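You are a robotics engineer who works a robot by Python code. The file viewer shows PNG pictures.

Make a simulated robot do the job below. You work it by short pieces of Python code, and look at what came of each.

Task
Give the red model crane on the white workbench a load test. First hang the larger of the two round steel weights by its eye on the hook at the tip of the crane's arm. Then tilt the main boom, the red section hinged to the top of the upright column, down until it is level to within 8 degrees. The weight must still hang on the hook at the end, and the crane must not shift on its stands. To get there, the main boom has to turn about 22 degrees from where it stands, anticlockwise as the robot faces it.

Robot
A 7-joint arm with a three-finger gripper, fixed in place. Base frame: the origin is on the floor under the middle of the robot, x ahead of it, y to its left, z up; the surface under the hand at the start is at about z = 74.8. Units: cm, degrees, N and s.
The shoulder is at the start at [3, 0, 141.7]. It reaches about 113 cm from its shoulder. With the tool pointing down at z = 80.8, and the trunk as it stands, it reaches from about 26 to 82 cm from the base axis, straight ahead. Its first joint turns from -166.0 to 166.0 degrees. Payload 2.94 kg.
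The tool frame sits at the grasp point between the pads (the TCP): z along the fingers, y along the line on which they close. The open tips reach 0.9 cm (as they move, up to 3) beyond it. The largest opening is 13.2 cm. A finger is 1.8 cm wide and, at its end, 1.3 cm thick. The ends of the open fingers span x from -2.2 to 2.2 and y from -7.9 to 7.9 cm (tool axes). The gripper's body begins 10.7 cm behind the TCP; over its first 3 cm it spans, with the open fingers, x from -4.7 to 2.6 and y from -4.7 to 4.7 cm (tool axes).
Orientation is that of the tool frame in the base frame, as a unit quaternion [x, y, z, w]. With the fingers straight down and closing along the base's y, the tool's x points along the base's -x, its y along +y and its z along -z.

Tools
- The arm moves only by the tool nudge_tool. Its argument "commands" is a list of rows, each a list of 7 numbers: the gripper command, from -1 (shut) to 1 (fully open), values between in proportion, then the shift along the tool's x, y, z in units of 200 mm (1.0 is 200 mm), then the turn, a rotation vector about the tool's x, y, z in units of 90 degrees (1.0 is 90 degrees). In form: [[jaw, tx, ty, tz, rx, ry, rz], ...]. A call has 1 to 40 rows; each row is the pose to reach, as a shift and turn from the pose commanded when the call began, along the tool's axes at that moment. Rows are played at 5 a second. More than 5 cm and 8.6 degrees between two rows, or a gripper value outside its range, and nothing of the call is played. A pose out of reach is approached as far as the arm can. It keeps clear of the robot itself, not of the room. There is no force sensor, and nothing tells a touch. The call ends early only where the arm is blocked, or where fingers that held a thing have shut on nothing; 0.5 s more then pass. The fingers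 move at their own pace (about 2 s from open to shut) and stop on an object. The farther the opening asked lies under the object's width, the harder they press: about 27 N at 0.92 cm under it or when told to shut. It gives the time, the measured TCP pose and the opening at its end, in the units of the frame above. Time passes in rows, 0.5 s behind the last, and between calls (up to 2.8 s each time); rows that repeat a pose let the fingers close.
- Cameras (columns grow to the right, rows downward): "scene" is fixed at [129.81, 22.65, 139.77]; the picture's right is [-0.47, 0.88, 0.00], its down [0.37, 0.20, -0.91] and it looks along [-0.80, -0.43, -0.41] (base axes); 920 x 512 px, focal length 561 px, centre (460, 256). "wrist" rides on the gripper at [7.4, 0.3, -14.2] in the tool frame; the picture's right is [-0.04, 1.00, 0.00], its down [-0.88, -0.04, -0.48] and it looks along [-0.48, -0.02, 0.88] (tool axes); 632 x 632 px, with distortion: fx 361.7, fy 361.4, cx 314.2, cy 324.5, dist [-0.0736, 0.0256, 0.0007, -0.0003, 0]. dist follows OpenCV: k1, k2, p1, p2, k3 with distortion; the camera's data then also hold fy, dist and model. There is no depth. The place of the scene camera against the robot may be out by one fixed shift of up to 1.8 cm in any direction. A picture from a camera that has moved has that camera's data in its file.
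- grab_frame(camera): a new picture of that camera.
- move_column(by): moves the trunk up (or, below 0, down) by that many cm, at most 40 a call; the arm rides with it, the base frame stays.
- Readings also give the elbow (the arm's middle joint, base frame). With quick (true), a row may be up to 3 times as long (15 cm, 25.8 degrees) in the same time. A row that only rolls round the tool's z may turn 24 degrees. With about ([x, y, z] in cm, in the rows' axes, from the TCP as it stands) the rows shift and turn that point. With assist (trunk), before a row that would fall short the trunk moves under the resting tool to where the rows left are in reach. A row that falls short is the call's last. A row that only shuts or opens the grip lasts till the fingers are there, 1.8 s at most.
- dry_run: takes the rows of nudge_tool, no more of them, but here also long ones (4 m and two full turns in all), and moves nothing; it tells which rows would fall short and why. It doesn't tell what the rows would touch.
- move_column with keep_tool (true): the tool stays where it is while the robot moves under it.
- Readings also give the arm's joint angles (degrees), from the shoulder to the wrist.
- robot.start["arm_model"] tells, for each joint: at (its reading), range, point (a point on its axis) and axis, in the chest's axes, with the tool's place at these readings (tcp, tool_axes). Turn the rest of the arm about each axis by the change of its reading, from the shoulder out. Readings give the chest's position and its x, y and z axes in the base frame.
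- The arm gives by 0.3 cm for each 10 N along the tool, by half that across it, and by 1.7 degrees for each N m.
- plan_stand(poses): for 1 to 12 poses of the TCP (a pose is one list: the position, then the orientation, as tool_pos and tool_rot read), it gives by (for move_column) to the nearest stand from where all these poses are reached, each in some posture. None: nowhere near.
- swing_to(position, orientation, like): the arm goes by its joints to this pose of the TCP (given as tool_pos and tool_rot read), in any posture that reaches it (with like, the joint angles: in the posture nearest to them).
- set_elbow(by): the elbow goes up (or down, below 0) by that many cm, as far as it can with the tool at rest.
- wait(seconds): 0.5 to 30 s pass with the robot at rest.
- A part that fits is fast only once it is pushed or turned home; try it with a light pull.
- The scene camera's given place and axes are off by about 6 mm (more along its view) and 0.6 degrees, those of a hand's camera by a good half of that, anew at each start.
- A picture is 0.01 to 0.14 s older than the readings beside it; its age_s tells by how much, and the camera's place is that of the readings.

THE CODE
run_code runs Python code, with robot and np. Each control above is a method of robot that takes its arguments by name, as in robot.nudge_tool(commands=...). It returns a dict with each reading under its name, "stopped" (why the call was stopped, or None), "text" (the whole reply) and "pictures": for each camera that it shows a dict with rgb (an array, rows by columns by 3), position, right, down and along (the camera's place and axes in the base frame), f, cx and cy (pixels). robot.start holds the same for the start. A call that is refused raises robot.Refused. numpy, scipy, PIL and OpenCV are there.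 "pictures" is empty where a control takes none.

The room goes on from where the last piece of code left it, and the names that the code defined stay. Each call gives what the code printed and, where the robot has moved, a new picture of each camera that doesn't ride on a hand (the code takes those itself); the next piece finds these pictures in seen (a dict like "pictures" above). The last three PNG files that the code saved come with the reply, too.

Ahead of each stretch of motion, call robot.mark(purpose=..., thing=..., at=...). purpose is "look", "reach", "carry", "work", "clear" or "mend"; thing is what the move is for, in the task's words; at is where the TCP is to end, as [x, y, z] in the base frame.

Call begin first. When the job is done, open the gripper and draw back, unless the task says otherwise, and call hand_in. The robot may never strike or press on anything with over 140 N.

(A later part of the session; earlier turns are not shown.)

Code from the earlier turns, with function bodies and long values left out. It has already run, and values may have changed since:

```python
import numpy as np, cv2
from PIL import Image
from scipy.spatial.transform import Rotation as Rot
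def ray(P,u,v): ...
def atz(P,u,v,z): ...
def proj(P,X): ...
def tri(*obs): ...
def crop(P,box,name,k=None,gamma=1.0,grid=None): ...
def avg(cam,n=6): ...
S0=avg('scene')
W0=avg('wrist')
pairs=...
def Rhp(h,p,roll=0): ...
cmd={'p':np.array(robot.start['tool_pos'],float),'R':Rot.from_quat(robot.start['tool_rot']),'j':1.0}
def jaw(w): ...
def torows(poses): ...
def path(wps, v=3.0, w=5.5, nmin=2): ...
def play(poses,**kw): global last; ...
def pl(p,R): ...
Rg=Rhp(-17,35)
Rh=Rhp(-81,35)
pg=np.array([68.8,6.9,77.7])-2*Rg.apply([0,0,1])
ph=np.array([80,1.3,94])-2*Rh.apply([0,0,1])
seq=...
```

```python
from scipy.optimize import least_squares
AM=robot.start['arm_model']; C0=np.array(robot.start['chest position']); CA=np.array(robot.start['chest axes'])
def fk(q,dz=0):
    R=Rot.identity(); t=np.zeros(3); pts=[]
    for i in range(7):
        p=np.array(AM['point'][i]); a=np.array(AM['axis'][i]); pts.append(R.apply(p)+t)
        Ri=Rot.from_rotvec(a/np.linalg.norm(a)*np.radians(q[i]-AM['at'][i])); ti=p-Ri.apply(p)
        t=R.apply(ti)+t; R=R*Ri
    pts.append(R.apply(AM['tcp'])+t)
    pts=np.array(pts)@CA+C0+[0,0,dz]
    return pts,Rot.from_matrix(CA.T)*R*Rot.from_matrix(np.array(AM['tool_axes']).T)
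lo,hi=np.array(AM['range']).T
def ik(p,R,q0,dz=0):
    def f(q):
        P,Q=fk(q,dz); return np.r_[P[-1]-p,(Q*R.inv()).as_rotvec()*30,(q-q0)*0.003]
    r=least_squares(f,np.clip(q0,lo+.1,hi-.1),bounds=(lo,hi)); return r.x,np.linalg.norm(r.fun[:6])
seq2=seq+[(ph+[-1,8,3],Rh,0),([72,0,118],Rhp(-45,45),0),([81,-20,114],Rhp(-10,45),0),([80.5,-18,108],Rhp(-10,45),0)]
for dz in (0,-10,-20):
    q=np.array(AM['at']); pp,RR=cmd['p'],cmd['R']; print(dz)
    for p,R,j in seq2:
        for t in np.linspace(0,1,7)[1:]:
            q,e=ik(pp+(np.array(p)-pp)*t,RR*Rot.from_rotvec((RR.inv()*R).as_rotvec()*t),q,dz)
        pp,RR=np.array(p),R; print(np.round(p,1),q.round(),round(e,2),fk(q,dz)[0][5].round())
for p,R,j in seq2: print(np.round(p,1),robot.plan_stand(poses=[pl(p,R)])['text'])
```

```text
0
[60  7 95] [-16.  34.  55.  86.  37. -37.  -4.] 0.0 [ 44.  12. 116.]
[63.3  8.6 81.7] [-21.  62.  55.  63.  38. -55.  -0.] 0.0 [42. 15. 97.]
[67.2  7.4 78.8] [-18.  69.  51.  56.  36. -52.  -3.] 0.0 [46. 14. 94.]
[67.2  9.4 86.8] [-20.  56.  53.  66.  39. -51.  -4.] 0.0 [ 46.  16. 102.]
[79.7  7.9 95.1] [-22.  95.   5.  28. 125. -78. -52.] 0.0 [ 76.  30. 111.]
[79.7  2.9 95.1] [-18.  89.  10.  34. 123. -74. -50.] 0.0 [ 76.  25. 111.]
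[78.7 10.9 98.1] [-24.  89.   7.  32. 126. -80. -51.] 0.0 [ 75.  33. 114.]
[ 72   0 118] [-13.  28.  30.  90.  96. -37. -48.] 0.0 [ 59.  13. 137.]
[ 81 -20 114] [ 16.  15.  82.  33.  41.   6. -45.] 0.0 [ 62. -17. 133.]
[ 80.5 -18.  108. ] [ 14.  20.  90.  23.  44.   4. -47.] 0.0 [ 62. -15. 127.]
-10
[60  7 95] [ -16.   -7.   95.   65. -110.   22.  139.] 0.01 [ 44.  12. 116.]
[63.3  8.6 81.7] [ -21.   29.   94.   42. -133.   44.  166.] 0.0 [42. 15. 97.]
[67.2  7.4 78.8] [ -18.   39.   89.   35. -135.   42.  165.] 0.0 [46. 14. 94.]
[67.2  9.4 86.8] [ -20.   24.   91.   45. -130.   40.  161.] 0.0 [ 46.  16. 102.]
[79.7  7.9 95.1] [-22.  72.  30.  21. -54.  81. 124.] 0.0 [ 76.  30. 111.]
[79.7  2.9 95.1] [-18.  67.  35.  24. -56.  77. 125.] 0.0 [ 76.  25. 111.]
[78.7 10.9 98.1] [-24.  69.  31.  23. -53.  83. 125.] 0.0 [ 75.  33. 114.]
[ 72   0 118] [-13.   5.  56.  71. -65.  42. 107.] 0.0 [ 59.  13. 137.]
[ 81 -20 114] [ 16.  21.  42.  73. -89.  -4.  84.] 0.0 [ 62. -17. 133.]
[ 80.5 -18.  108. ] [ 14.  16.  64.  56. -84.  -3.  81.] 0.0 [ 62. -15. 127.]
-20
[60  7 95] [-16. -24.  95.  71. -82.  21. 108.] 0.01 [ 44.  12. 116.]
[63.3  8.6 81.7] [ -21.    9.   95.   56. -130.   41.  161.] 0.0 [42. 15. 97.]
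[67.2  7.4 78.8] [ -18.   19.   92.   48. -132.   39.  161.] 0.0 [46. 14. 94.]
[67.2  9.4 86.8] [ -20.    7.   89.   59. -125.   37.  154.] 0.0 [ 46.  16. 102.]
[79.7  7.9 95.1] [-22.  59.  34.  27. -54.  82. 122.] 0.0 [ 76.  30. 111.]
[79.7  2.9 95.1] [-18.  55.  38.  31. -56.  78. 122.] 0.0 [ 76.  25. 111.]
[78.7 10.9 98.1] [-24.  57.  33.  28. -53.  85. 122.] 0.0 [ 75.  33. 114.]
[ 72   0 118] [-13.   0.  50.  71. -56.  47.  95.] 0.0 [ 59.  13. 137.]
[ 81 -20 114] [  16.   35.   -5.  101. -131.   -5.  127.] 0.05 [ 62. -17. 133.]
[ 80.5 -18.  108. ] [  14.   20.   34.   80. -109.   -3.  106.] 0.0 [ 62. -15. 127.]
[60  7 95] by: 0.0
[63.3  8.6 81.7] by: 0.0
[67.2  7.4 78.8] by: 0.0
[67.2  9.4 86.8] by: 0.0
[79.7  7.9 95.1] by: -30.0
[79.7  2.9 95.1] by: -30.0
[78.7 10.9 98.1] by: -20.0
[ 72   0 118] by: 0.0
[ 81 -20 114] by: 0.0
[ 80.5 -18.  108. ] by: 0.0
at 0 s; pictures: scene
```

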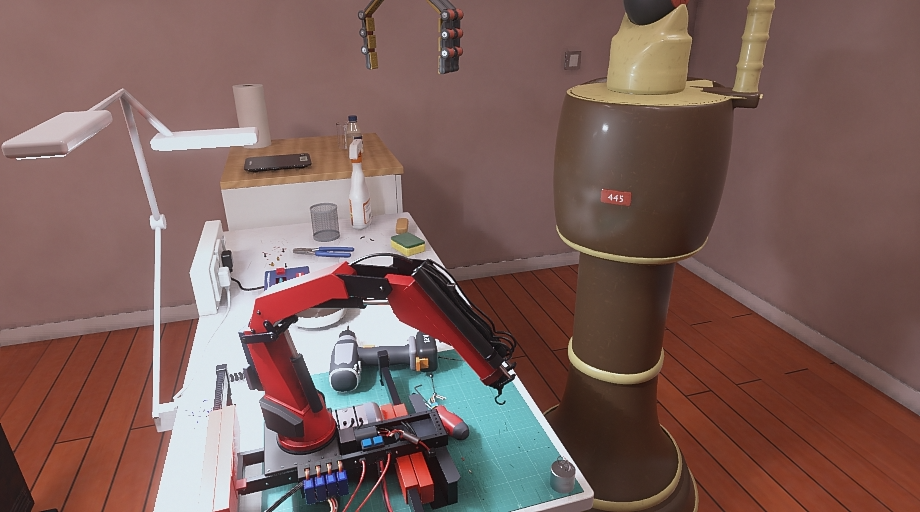

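```python
robot.mark(purpose='reach',thing='larger round steel weight',at=[67.2,7.4,78.8])
r=robot.move_column(by=-20); print(r['text'])
cmd.update(p=np.array(r['tool_pos'],float),R=Rot.from_quat(r['tool_rot']))
W1=avg('wrist',4); S1=avg('scene',2); T1=r
ps=path([([60,7,93],Rhp(-17,52),jaw(7.5))])
print(robot.dry_run(commands=torows(ps))['text'])
T2=play(ps)
W2=avg('wrist'); S2=avg('scene',2)
crop(W1,(0,0,632,632),'a.png',k=2)
crop(W2,(0,0,632,632),'b.png',k=2)
```

```text
clock: 3.1
tool_pos: [51.79, -28.07, 111.35]
tool_rot: [0.0, 1.0, 0.001, -0.001]
grip_width: 13.19
joint angles: [30.1, 5.2, 34.6, 84.9, 0.1, 55.2, -30.2]
elbow: [20.27, -9.84, 158.52]
trunk travel left (down, up): [-28.1, 25.9]
chest position: [0.42, -0.15, 121.59]
chest axes: [[1.0, 0.0, -0.0038], [0.0, 1.0, 0.001], [0.0038, -0.001, 1.0]]
sd 5.6335584739470335
sd 0.4003241055253623
every row is in reach
clock: 7.2
tool_pos: [59.83, 7.02, 93.01]
tool_rot: [0.139, 0.935, -0.05, 0.322]
grip_width: 7.39
joint angles: [-16.1, -22.2, 95.8, 69.3, -79.5, 20.2, 105.9]
elbow: [16.6, 3.97, 144.92]
joints allow a turn about the tool's z of: [60.0, -340.0]
trunk travel left (down, up): [-28.1, 25.9]
chest position: [0.44, 0.1, 121.65]
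chest axes: [[1.0, 0.0, -0.0031], [0.0, 1.0, -0.0015], [0.0031, 0.0015, 1.0]]
err [-0.17  0.02  0.01] [-0.23  0.03  0.01]
sd 4.577507553035292
sd 0.4000682886096015
a.png (0, 0, 632, 632) k 2
b.png (0, 0, 632, 632) k 2
at 7 s; pictures: scene, a.png, b.png
```

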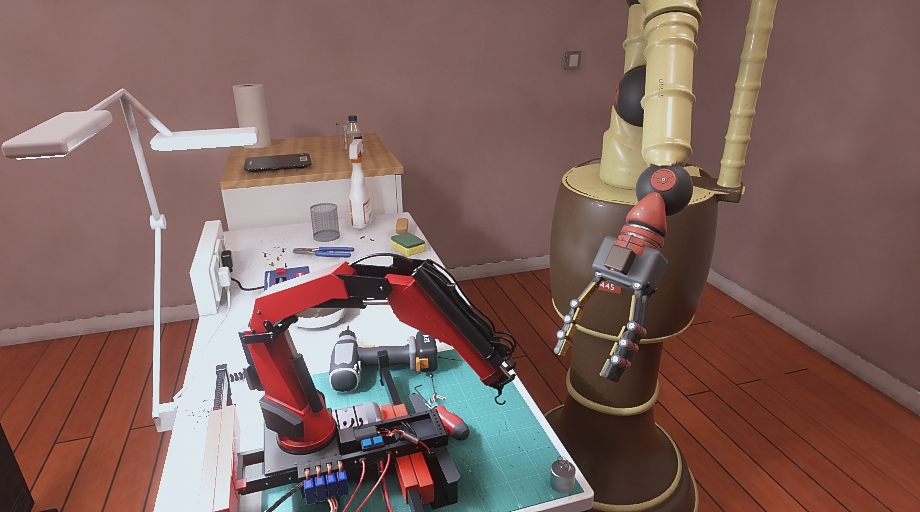

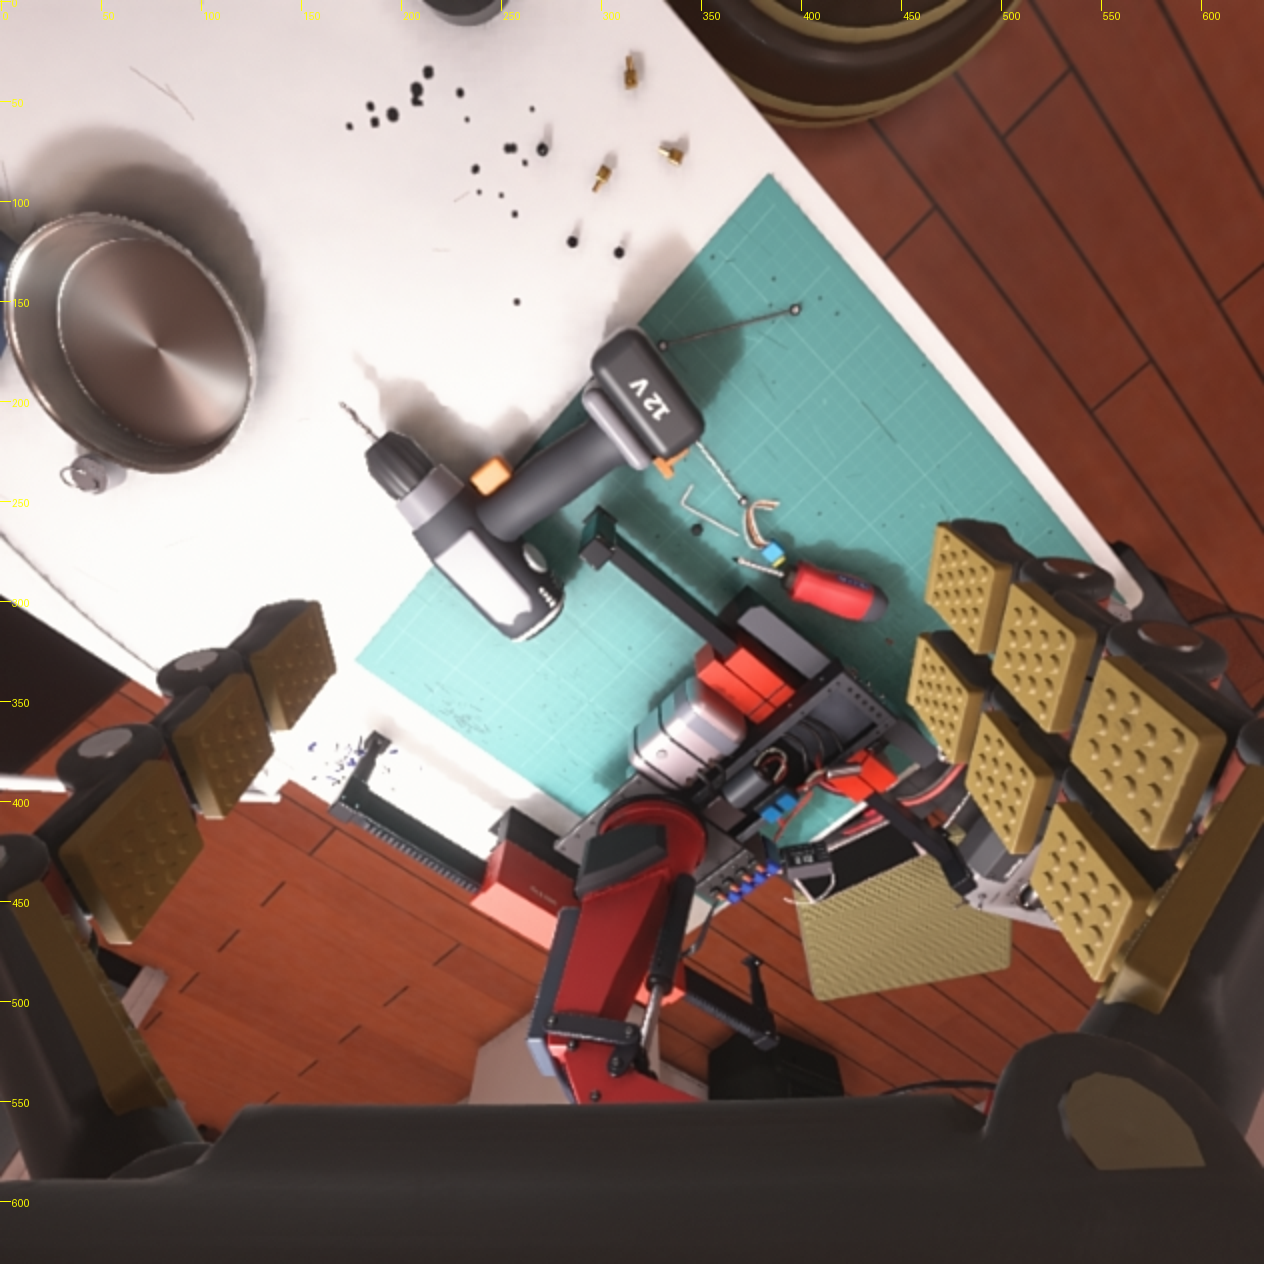

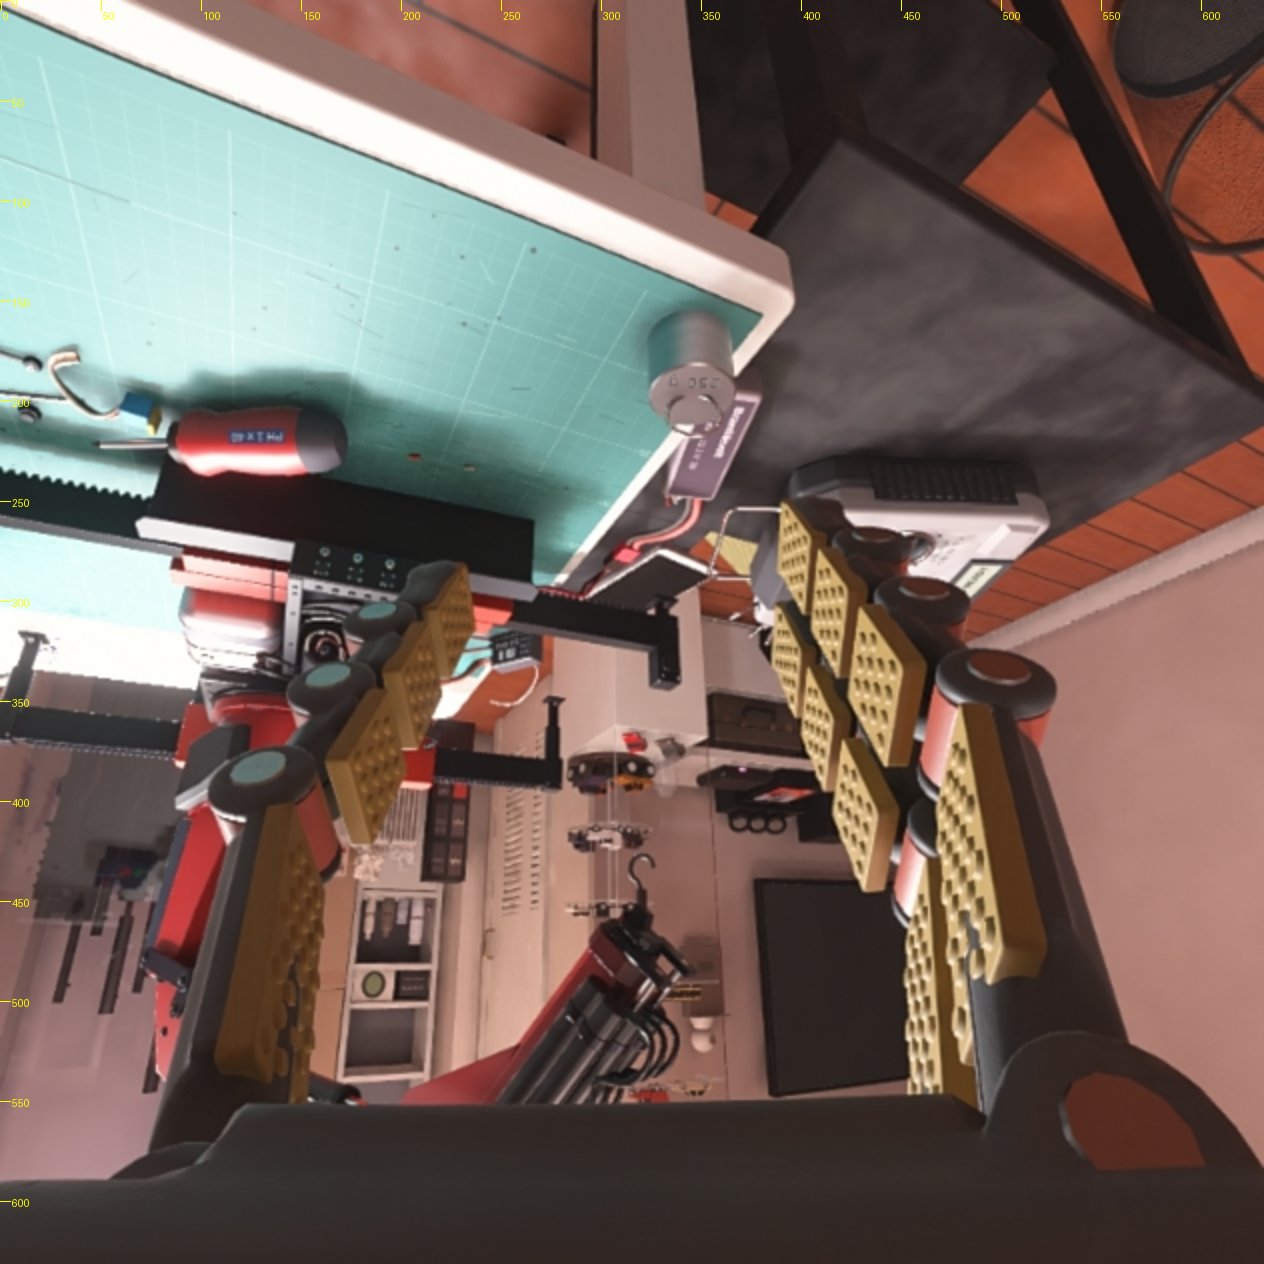

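```python
W2=avg('wrist',10)
print({k:v for k,v in W2.items() if k!='rgb'})
crop(W2,(310,140,400,230),'a.png',k=13,grid=5)
crop(W2,(285,415,365,500),'b.png',k=14,grid=5,gamma=.7)
crop(W1,(15,210,75,260),'c.png',k=14,grid=5)
```

```text
sd 2.5611009430078475
{'position': array([46.15, 11.65, 99.73]), 'right': array([0.3242, 0.9458, 0.0218]), 'down': array([ 0.3723, -0.1487,  0.9161]), 'along': array([ 0.8696, -0.2889, -0.4003]), 'f': 361.7, 'cx': 314.2, 'cy': 324.5, 'fy': 361.4, 'dist': array([-0.0736,  0.0256,  0.0007, -0.0003,  0.    ]), 'model': 'radial', 'age_s': 0.022}
a.png (310, 140, 400, 230) k 13
b.png (285, 415, 365, 500) k 14
c.png (15, 210, 75, 260) k 14
at 7 s; pictures: a.png, b.png, c.png
```

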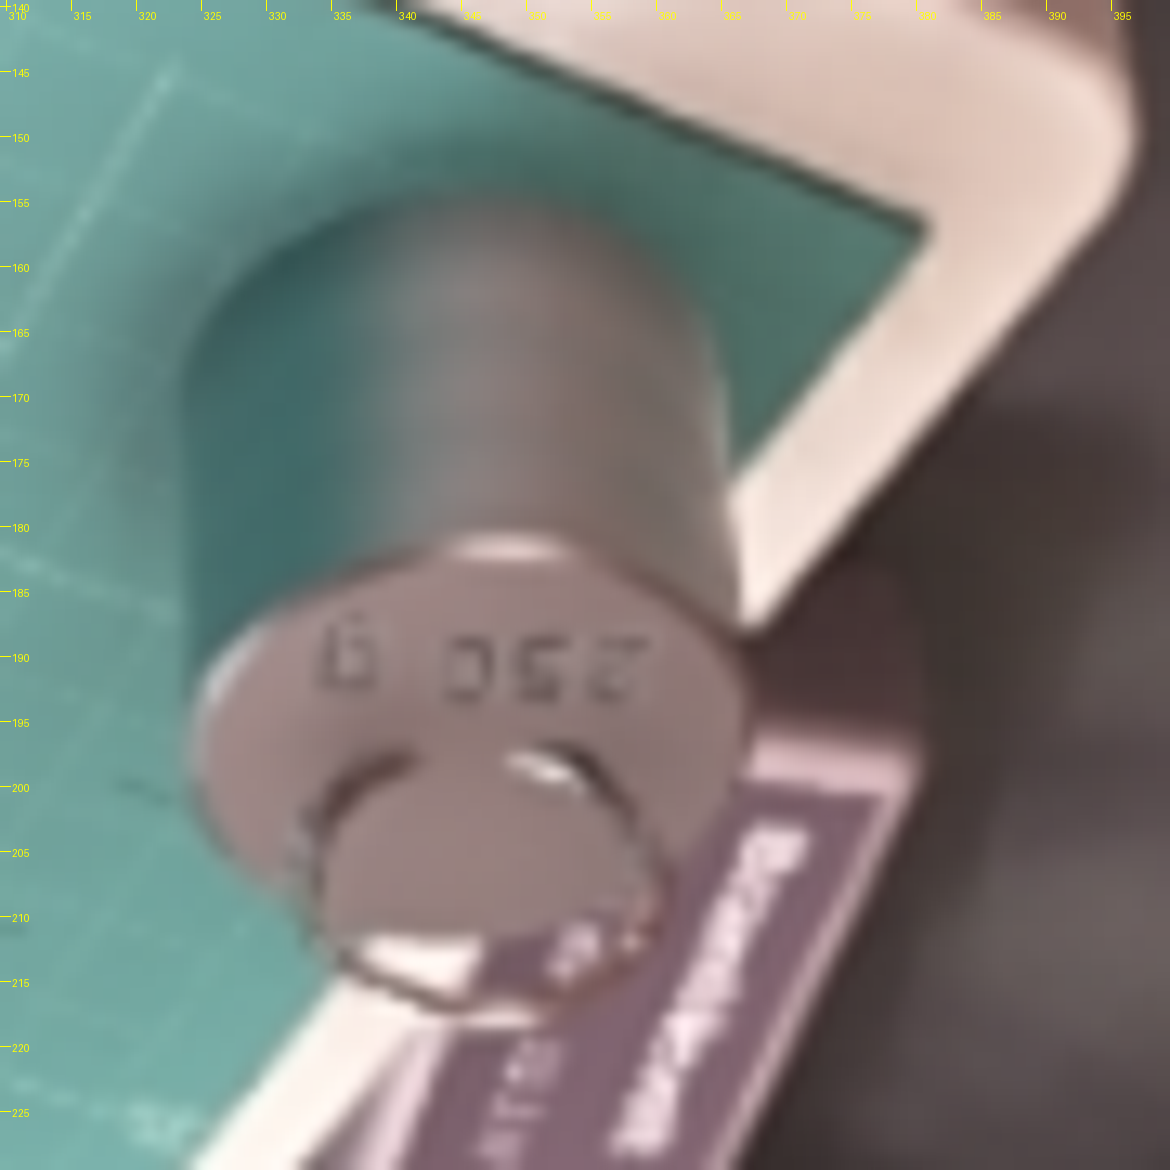

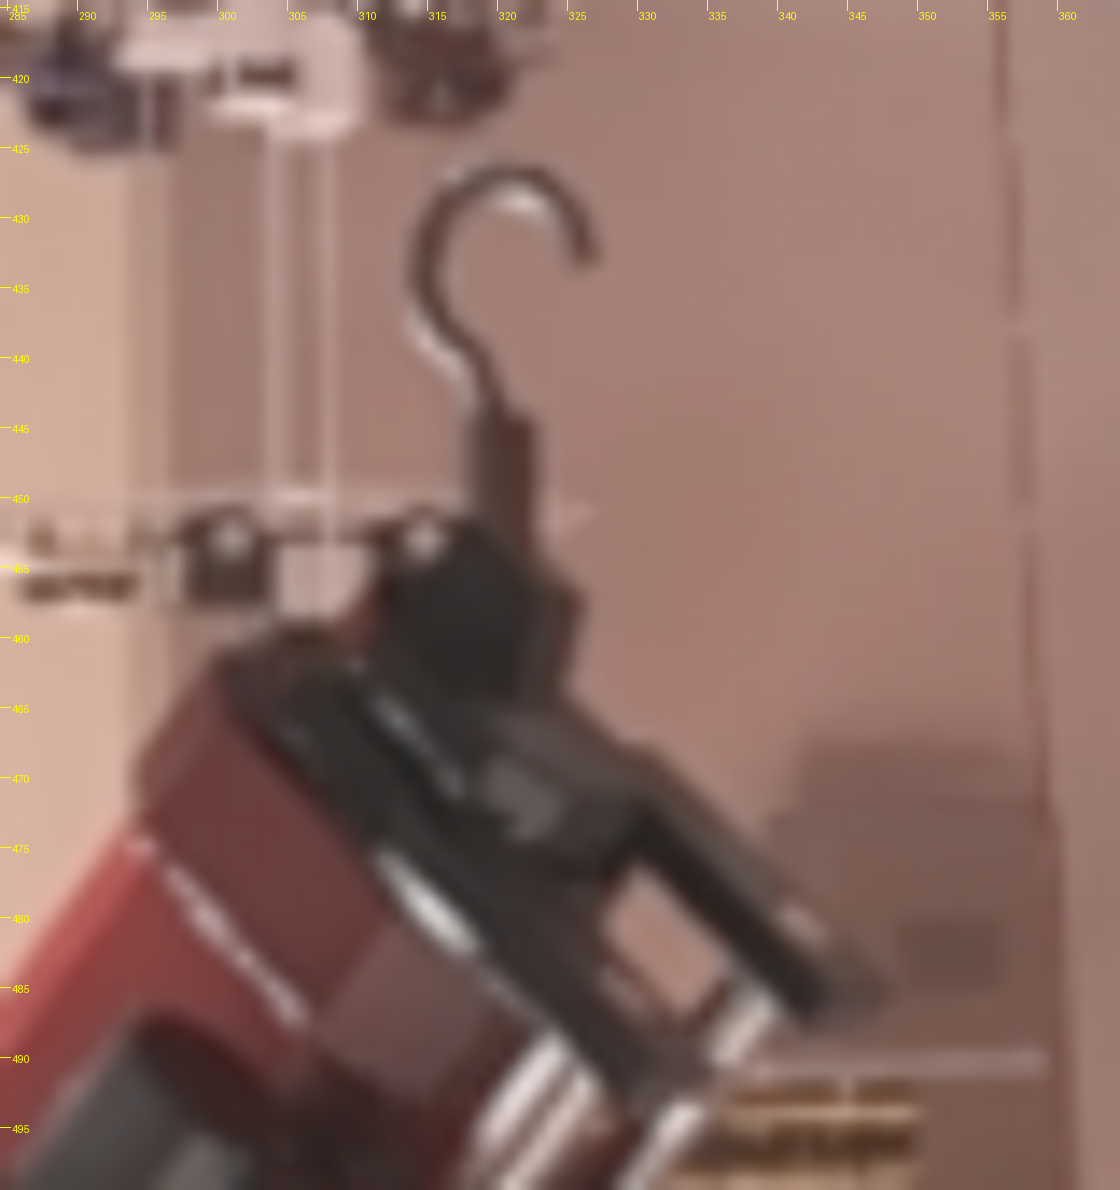

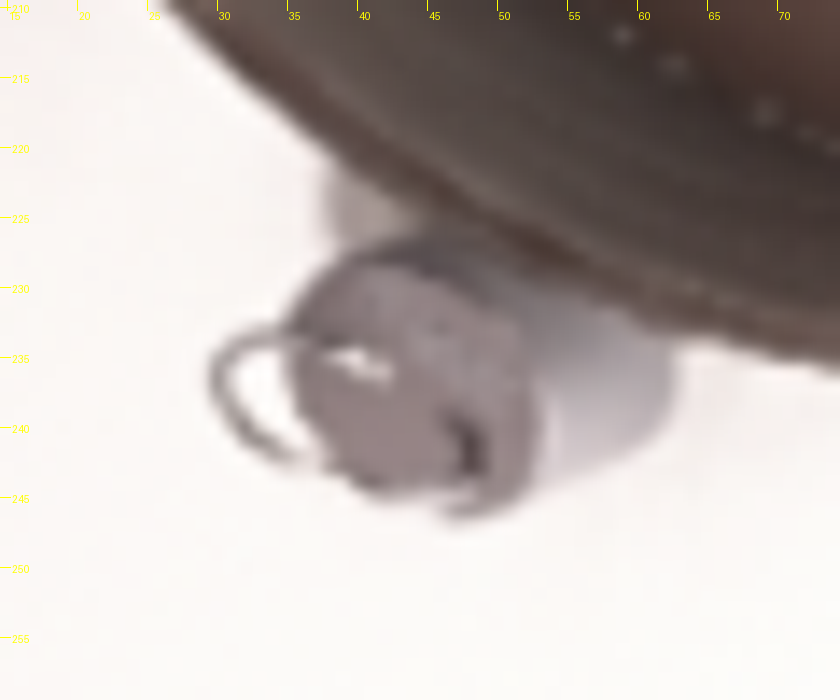

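```python
print('mat corner W0,W2',tri((W0,504.5,264),(W2,380.7,157.3)),'S,W2',tri((S0,583.5,491),(W2,380.7,157.3)))
print('speck1',tri((W0,414,275),(W2,207,228)),tri((W1,444,320.5),(W2,207,228)),tri((S0,463,459),(W2,207,228)))
print('speck2',tri((W0,423.5,283),(W2,234,233)),tri((S0,470,471.5),(W2,234,233)))
print('top',tri((S0,562.7,468.3),(W2,345.7,196.3)),'ringtop',tri((S0,562.7,456),(W2,347,217.7)))
print('hook bottom',tri((S0,500,403.3),(W2,320.7,427.6)),'tip',tri((S0,504.4,400.8),(W2,326.2,432.7)),'shank',tri((S0,499.6,393.3),(W2,320.3,444)))
def wmodel(c,r,H,yaw,rr=1.07,zc=0.95,R=None):
    t=np.linspace(0,2*np.pi,120); cir=np.stack([np.cos(t),np.sin(t),0*t],1)*r
    e=np.array([np.cos(np.radians(yaw)),np.sin(np.radians(yaw)),0])
    ring=np.outer(np.cos(t),e)*rr+np.outer(np.sin(t),[0,0,1])*rr+[0,0,H+zc]
    out=[cir,cir+[0,0,H],ring]
    return [(o if R is None else R.apply(o))+c for o in out]
def dcurve(pts,cur):
    a=cur[:-1];b=cur[1:];out=[]
    for p in np.array(pts,float):
        t=np.clip(((p-a)*(b-a)).sum(1)/((b-a)**2).sum(1),0,1); out.append(np.linalg.norm(a+(b-a)*t[:,None]-p,axis=1).min())
    return np.array(out)
bot=[(323.5,168),(328,160.5),(337,155.6),(345,154.4),(353,155.8),(361,161),(364.7,168)]
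top=[(324,197),(327.5,188.5),(337,182.5),(348,180.5),(359,183.7),(365.5,189),(367.3,195),(364.5,203),(357,209.5),(345,211.6),(330,208),(325.5,203)]
ring=[(340,198.3),(335,201),(333,206),(334,211),(338,215),(347,217.7),(356,215),(360.2,208),(358,202.5),(353,198.3)]
def f(x):
    m=wmodel([x[0],x[1],75.0],*x[2:])
    return np.r_[dcurve(bot,proj(W2,m[0])),dcurve(top,proj(W2,m[1])),dcurve(ring,proj(W2,m[2]))]
r=least_squares(f,[68.8,6.9,1.72,3.4,73,1.07,.95]); print(r.x.round(2),np.abs(r.fun).max()); wx=r.x
def overlay(P,box,name,curves,k=None,gamma=1,grid=None):
    from PIL import ImageDraw
    im=crop(P,box,name,k,gamma,grid); k=im.size[0]/(box[2]-box[0]); d=ImageDraw.Draw(im)
    for c in curves:
        for u,v in (proj(P,c)-box[:2]+.5)*k: d.ellipse([u-1,v-1,u+1,v+1],fill=(0,255,0))
    im.save(name)
m=wmodel([wx[0],wx[1],75],*wx[2:])
overlay(W2,(310,140,400,230),'a.png',m,k=10)
overlay(S0,(540,445,590,500),'b.png',m,k=16)
def fingers(T,ext,w=None):
    w=(T['grip_width'] if w is None else w)/2; R=Rot.from_quat(T['tool_rot']); p=np.array(T['tool_pos']); out=[]
    for x0,x1,y in [(-.9,.9,-w),(.4,2.2,w),(-2.2,-.4,w)]:
        c=np.array([[x0,y,ext-2.6],[x0,y,ext],[x1,y,ext],[x1,y,ext-2.6]])
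        out.append(R.apply(np.concatenate([np.linspace(c[i],c[i+1],15) for i in range(3)]))+p)
    return out
overlay(W2,(180,230,460,380),'c.png',fingers(T2,2.6),k=5)
print('small weight', np.linalg.norm(atz(W1,40,226.5,77.5)-atz(W1,48,246.5,77.5)))
```

```text
mat corner W0,W2 (array([69.74, 10.63, 74.41]), [0.46, 0.46]) S,W2 (array([68.64, 10.23, 75.1 ]), [0.18, 0.18])
speck1 (array([71.44, -8.24, 75.25]), [0.13, 0.13]) (array([71.55, -8.3 , 75.23]), [0.18, 0.18]) (array([71.39, -8.3 , 75.12]), [0.05, 0.05])
speck2 (array([73.31, -6.09, 75.18]), [0.16, 0.16]) (array([73.16, -6.13, 75.13]), [0.01, 0.01])
top (array([68.93,  6.94, 78.12]), [0.18, 0.18]) ringtop (array([68.96,  6.83, 80.38]), [0.25, 0.25])
hook bottom (array([79.31,  1.02, 95.11]), [0.02, 0.02]) tip (array([79.23,  1.56, 95.63]), [0.03, 0.03]) shank (array([79.33,  0.93, 96.59]), [0.02, 0.02])
[69.14  7.06  1.82  2.97 71.08  1.12  1.09] 0.6471608525084563
a.png (310, 140, 400, 230) k 10
b.png (540, 445, 590, 500) k 16
c.png (180, 230, 460, 380) k 5
small weight 2.8015187042226275
at 7 s; pictures: a.png, b.png, c.png
```

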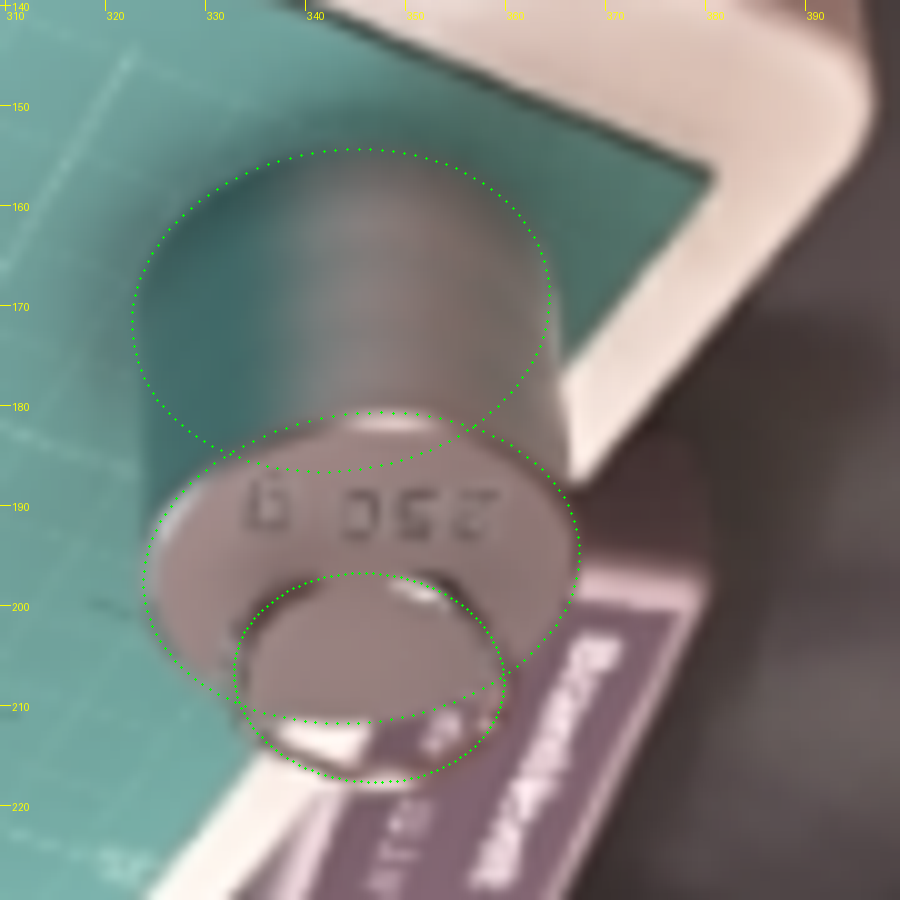

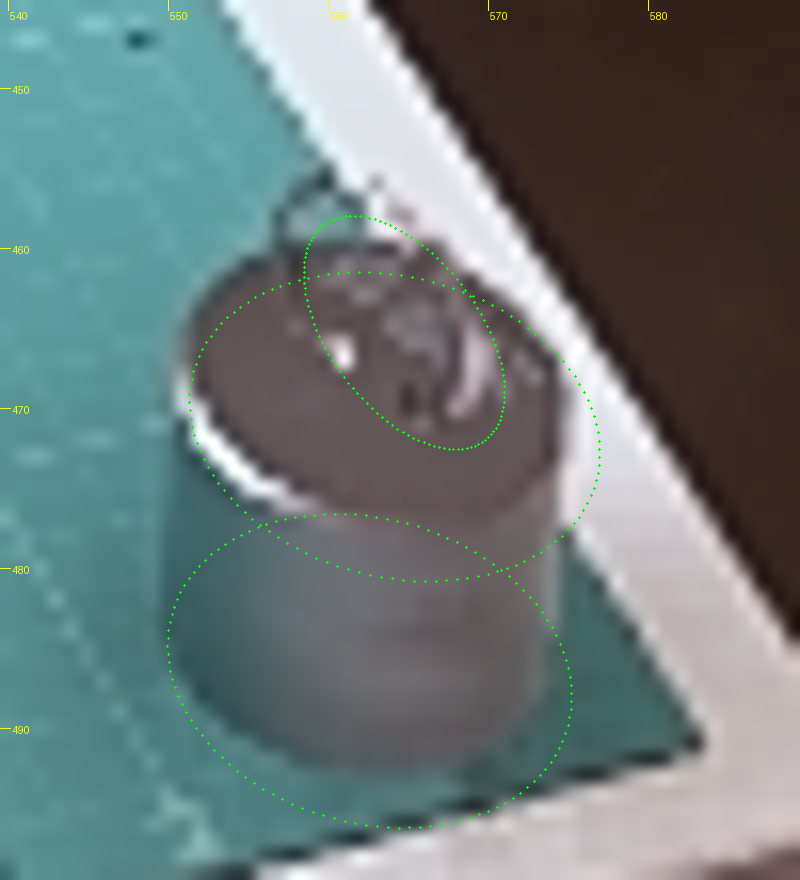

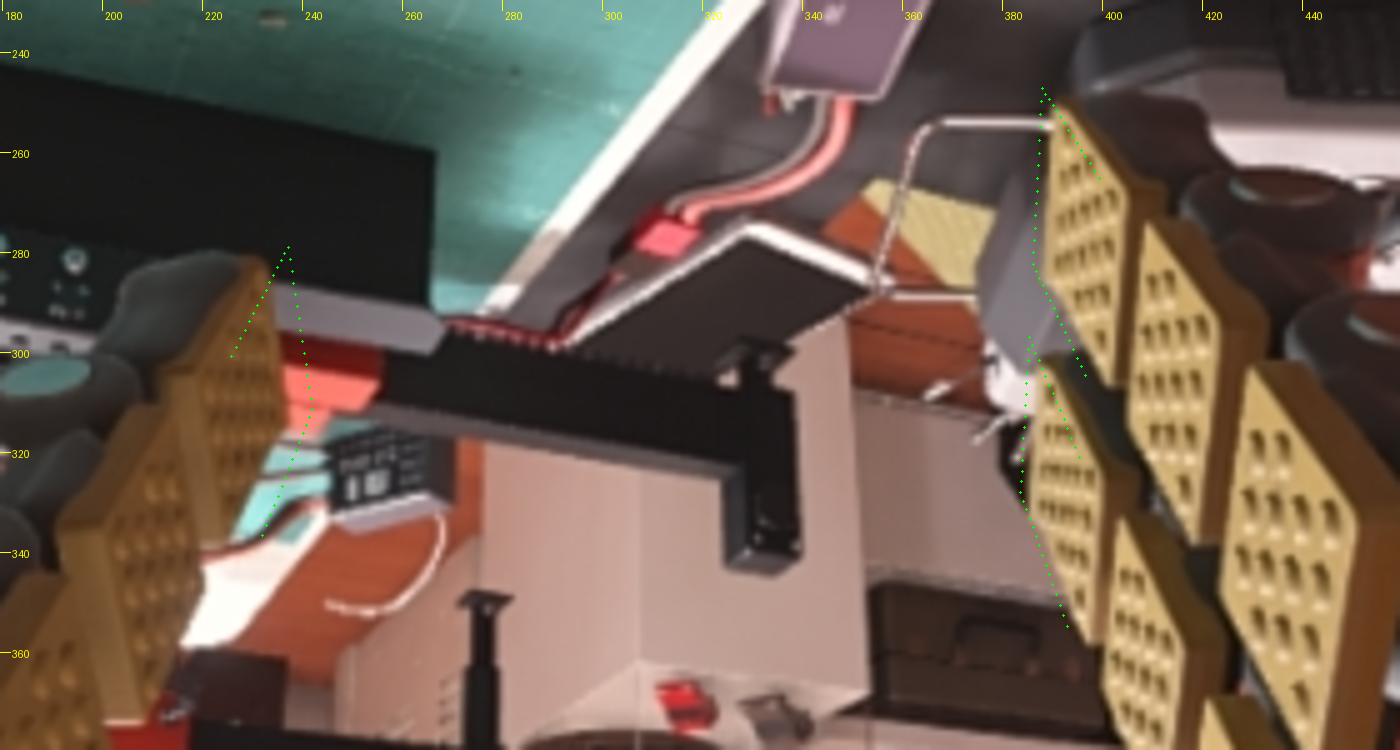

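```python
def totool(T,X): return Rot.from_quat(T['tool_rot']).inv().apply(np.array(X)-np.array(T['tool_pos']))
def tooly(P,T,u,v,y):
    o,d=ray(P,u,v); o=totool(T,o); d=Rot.from_quat(T['tool_rot']).inv().apply(d); return (o+d*(y-o[1])/d[1]).round(2)
for uv in [(232.5,281),(236.5,313)]: print(tooly(W2,T2,*uv,-3.7))
for uv in [(390.5,249.5),(389,287),(387.5,301),(386,335)]: print(tooly(W2,T2,*uv,3.7))
for uv in [(158.5,300),(167,335)]: print(tooly(W1,T1,*uv,-6.6))
for uv in [(469,262),(463,298),(459.5,317),(454,350)]: print(tooly(W1,T1,*uv,6.6))
Rg=Rhp(-18,40); zg=Rg.apply([0,0,1]); G=np.array([69.05,7.0,77.6]); pg=G-2.0*zg
robot.mark(purpose='reach',thing='larger round steel weight',at=pg.round(1).tolist())
T3=play(path([(pg-4.5*zg,Rg,jaw(5.8))],v=2.2))
W3=avg('wrist',8); S3=avg('scene',2)
crop(W3,(200,160,440,400),'a.png',k=5)
overlay(S3,(520,390,660,510),'b.png',fingers(T3,2.8),k=8)
```

```text
[ 1.17 -3.7   1.65]
[-0.42 -3.7   1.45]
[2.27 3.7  2.  ]
[0.46 3.7  1.87]
[-0.36  3.7   2.04]
[-2.23  3.7   1.91]
[ 1.24 -6.6  -0.2 ]
[-0.46 -6.6  -0.28]
[2.29 6.6  0.06]
[0.63 6.6  0.09]
[-0.33  6.6   0.13]
[-2.09  6.6   0.13]
clock: 9.2
tool_pos: [64.22, 8.61, 81.8]
tool_rot: [0.141, 0.895, -0.068, 0.417]
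grip_width: 5.68
joint angles: [-19.8, 7.4, 92.7, 57.3, -123.6, 34.5, 155.3]
elbow: [25.25, 8.11, 136.0]
joints allow a turn about the tool's z of: [20.0, -350.0]
trunk travel left (down, up): [-28.1, 25.9]
chest position: [0.51, 0.33, 121.5]
chest axes: [[1.0, 0.0, -0.0041], [0.0, 1.0, -0.002], [0.0041, 0.002, 1.0]]
err [-0.09  0.07  0.02] [-0.23  0.07 -0.02]
sd 3.552135976043771
sd 0.3998666072237319
a.png (200, 160, 440, 400) k 5
b.png (520, 390, 660, 510) k 8
at 9 s; pictures: scene, a.png, b.png
```

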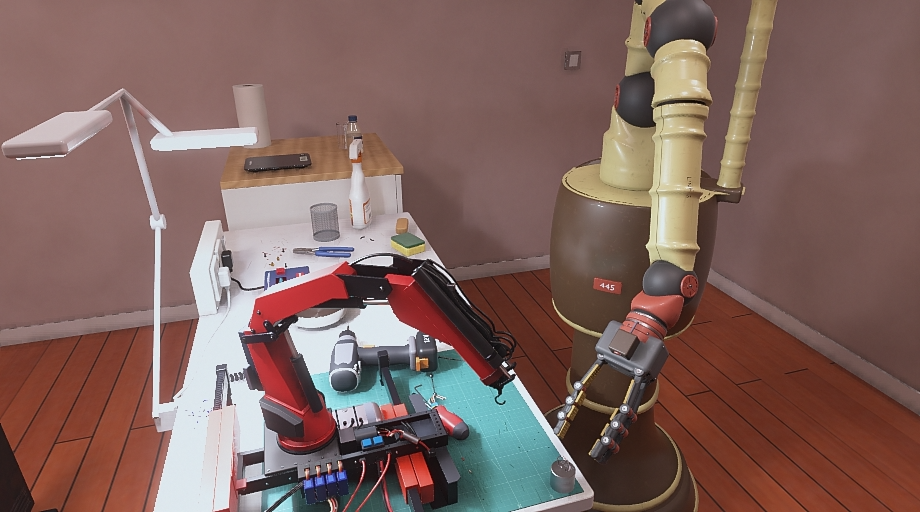

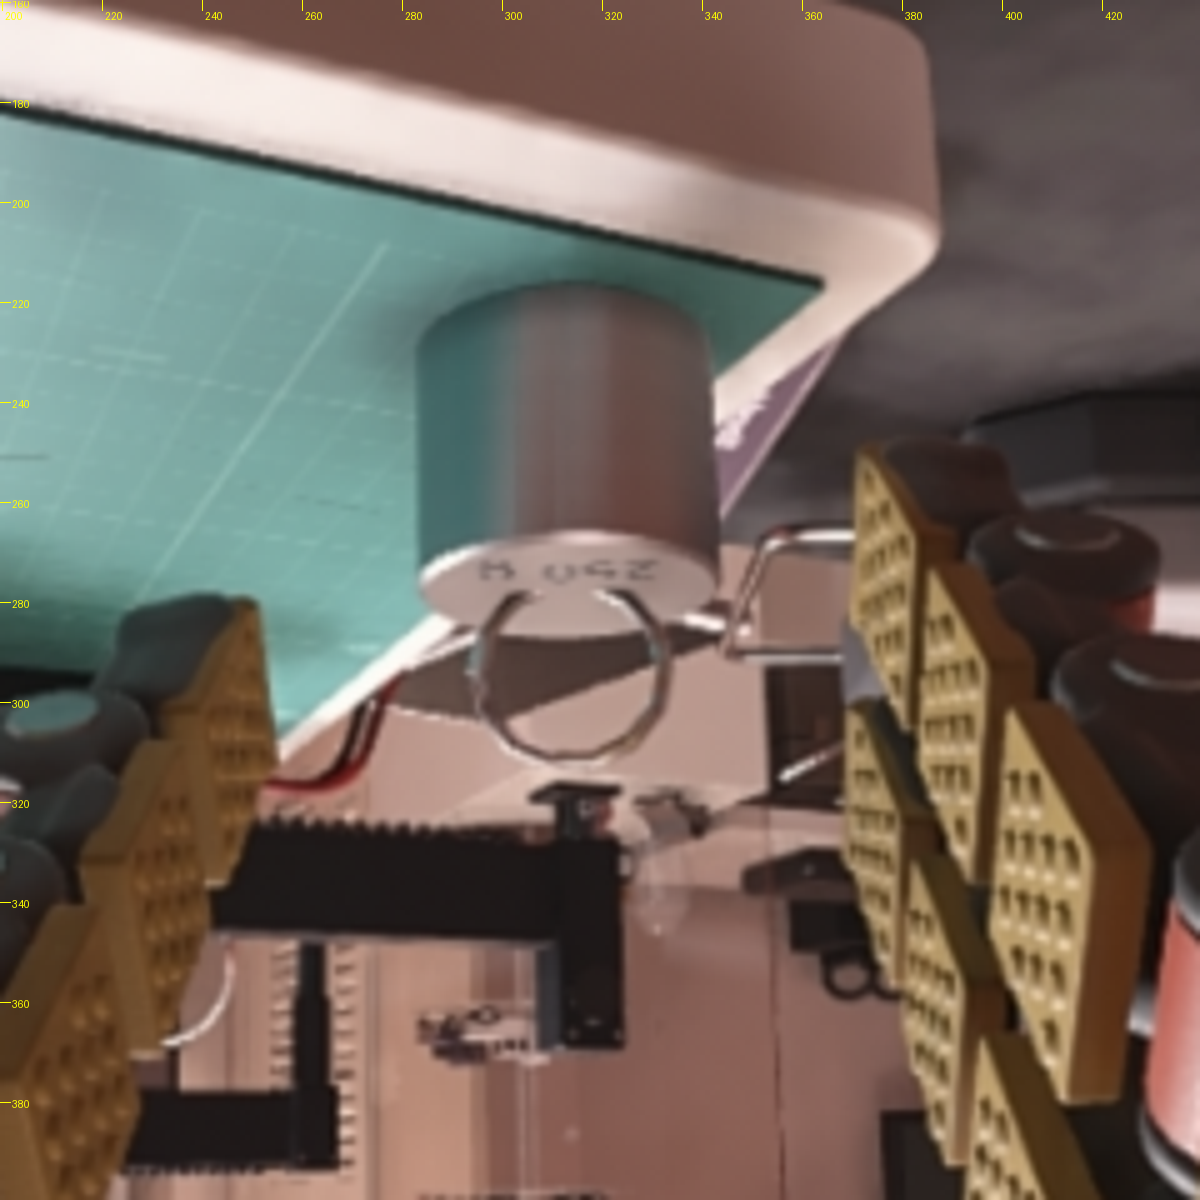

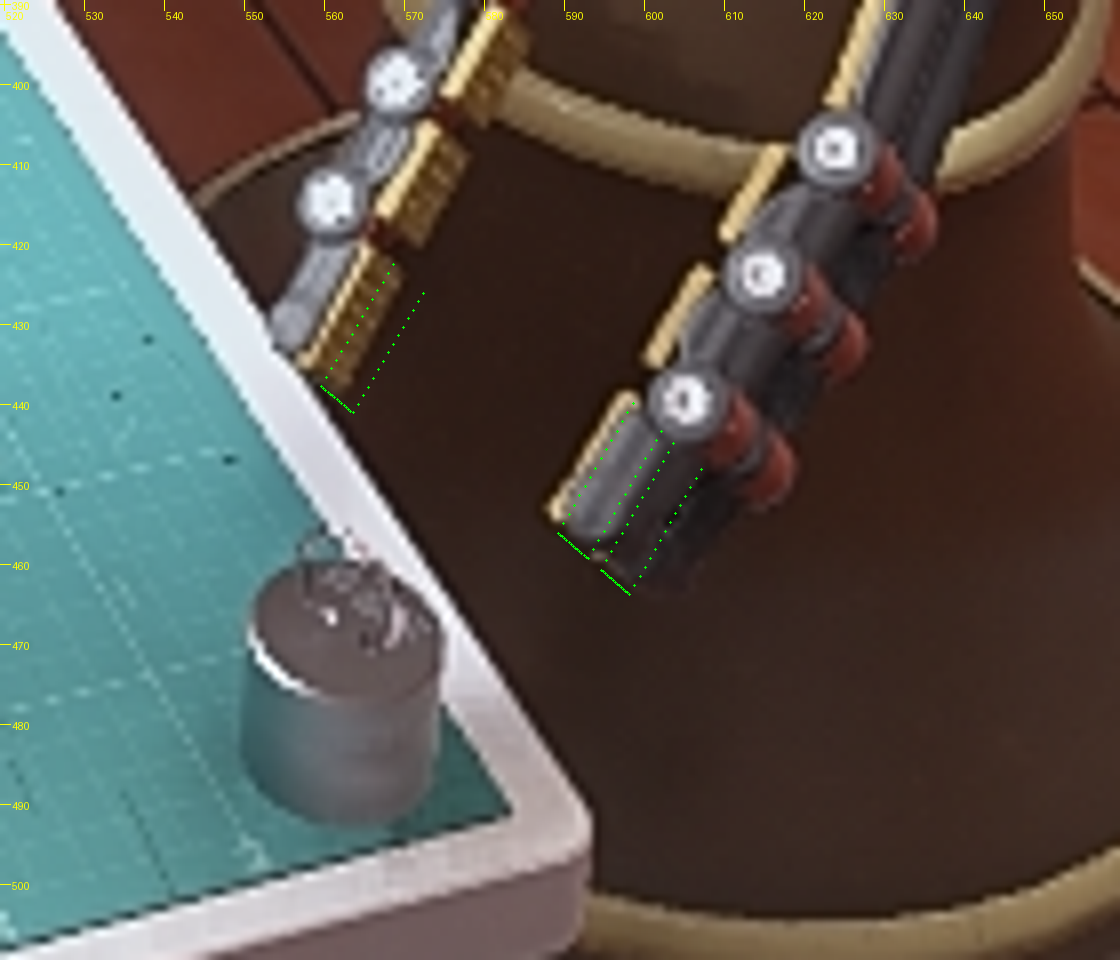

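```python
from PIL import ImageDraw
def sheet(views,pts,name,h=12,k=7):
    im=Image.new('RGB',(len(pts)*(2*h*k+4),len(views)*(2*h*k+4)))
    for i,(vn,P) in enumerate(views):
        for j,X in enumerate(pts):
            u,v=proj(P,X)[0]; u0,v0=int(round(u))-h,int(round(v))-h
            if not(0<u<P['rgb'].shape[1] and 0<v<P['rgb'].shape[0]): continue
            c=Image.fromarray(P['rgb']).crop((u0,v0,u0+2*h,v0+2*h)).resize((2*h*k,2*h*k),Image.BICUBIC); d=ImageDraw.Draw(c)
            m=(h+.5)*k; d.ellipse([m-1,m-1,m+1,m+1],fill=(255,0,0)); d.text((2,2),f'{vn} {j} {u0+h},{v0+h}',fill=(255,0,0))
            im.paste(c,(j*(2*h*k+4),i*(2*h*k+4)))
    im.save(name)
pts=[atz(W2,*uv,75.0) for uv in [(266.5,125),(216.5,107.5),(231,128),(232,162),(249.5,159),(207,228),(234,233),(380.7,157.3)]]+[atz(W2,16,182,75.3)]
views=[('S',S0),('W0',W0),('W1',W1),('W2',W2),('W3',W3)]
sheet(views,pts,'a.png')
crop(W3,(270,205,380,325),'b.png',k=11,grid=5)
crop(W3,(0,0,632,632),'c.png',k=2)
```

```text
b.png (270, 205, 380, 325) k 11
c.png (0, 0, 632, 632) k 2
at 9 s; pictures: a.png, b.png, c.png
```

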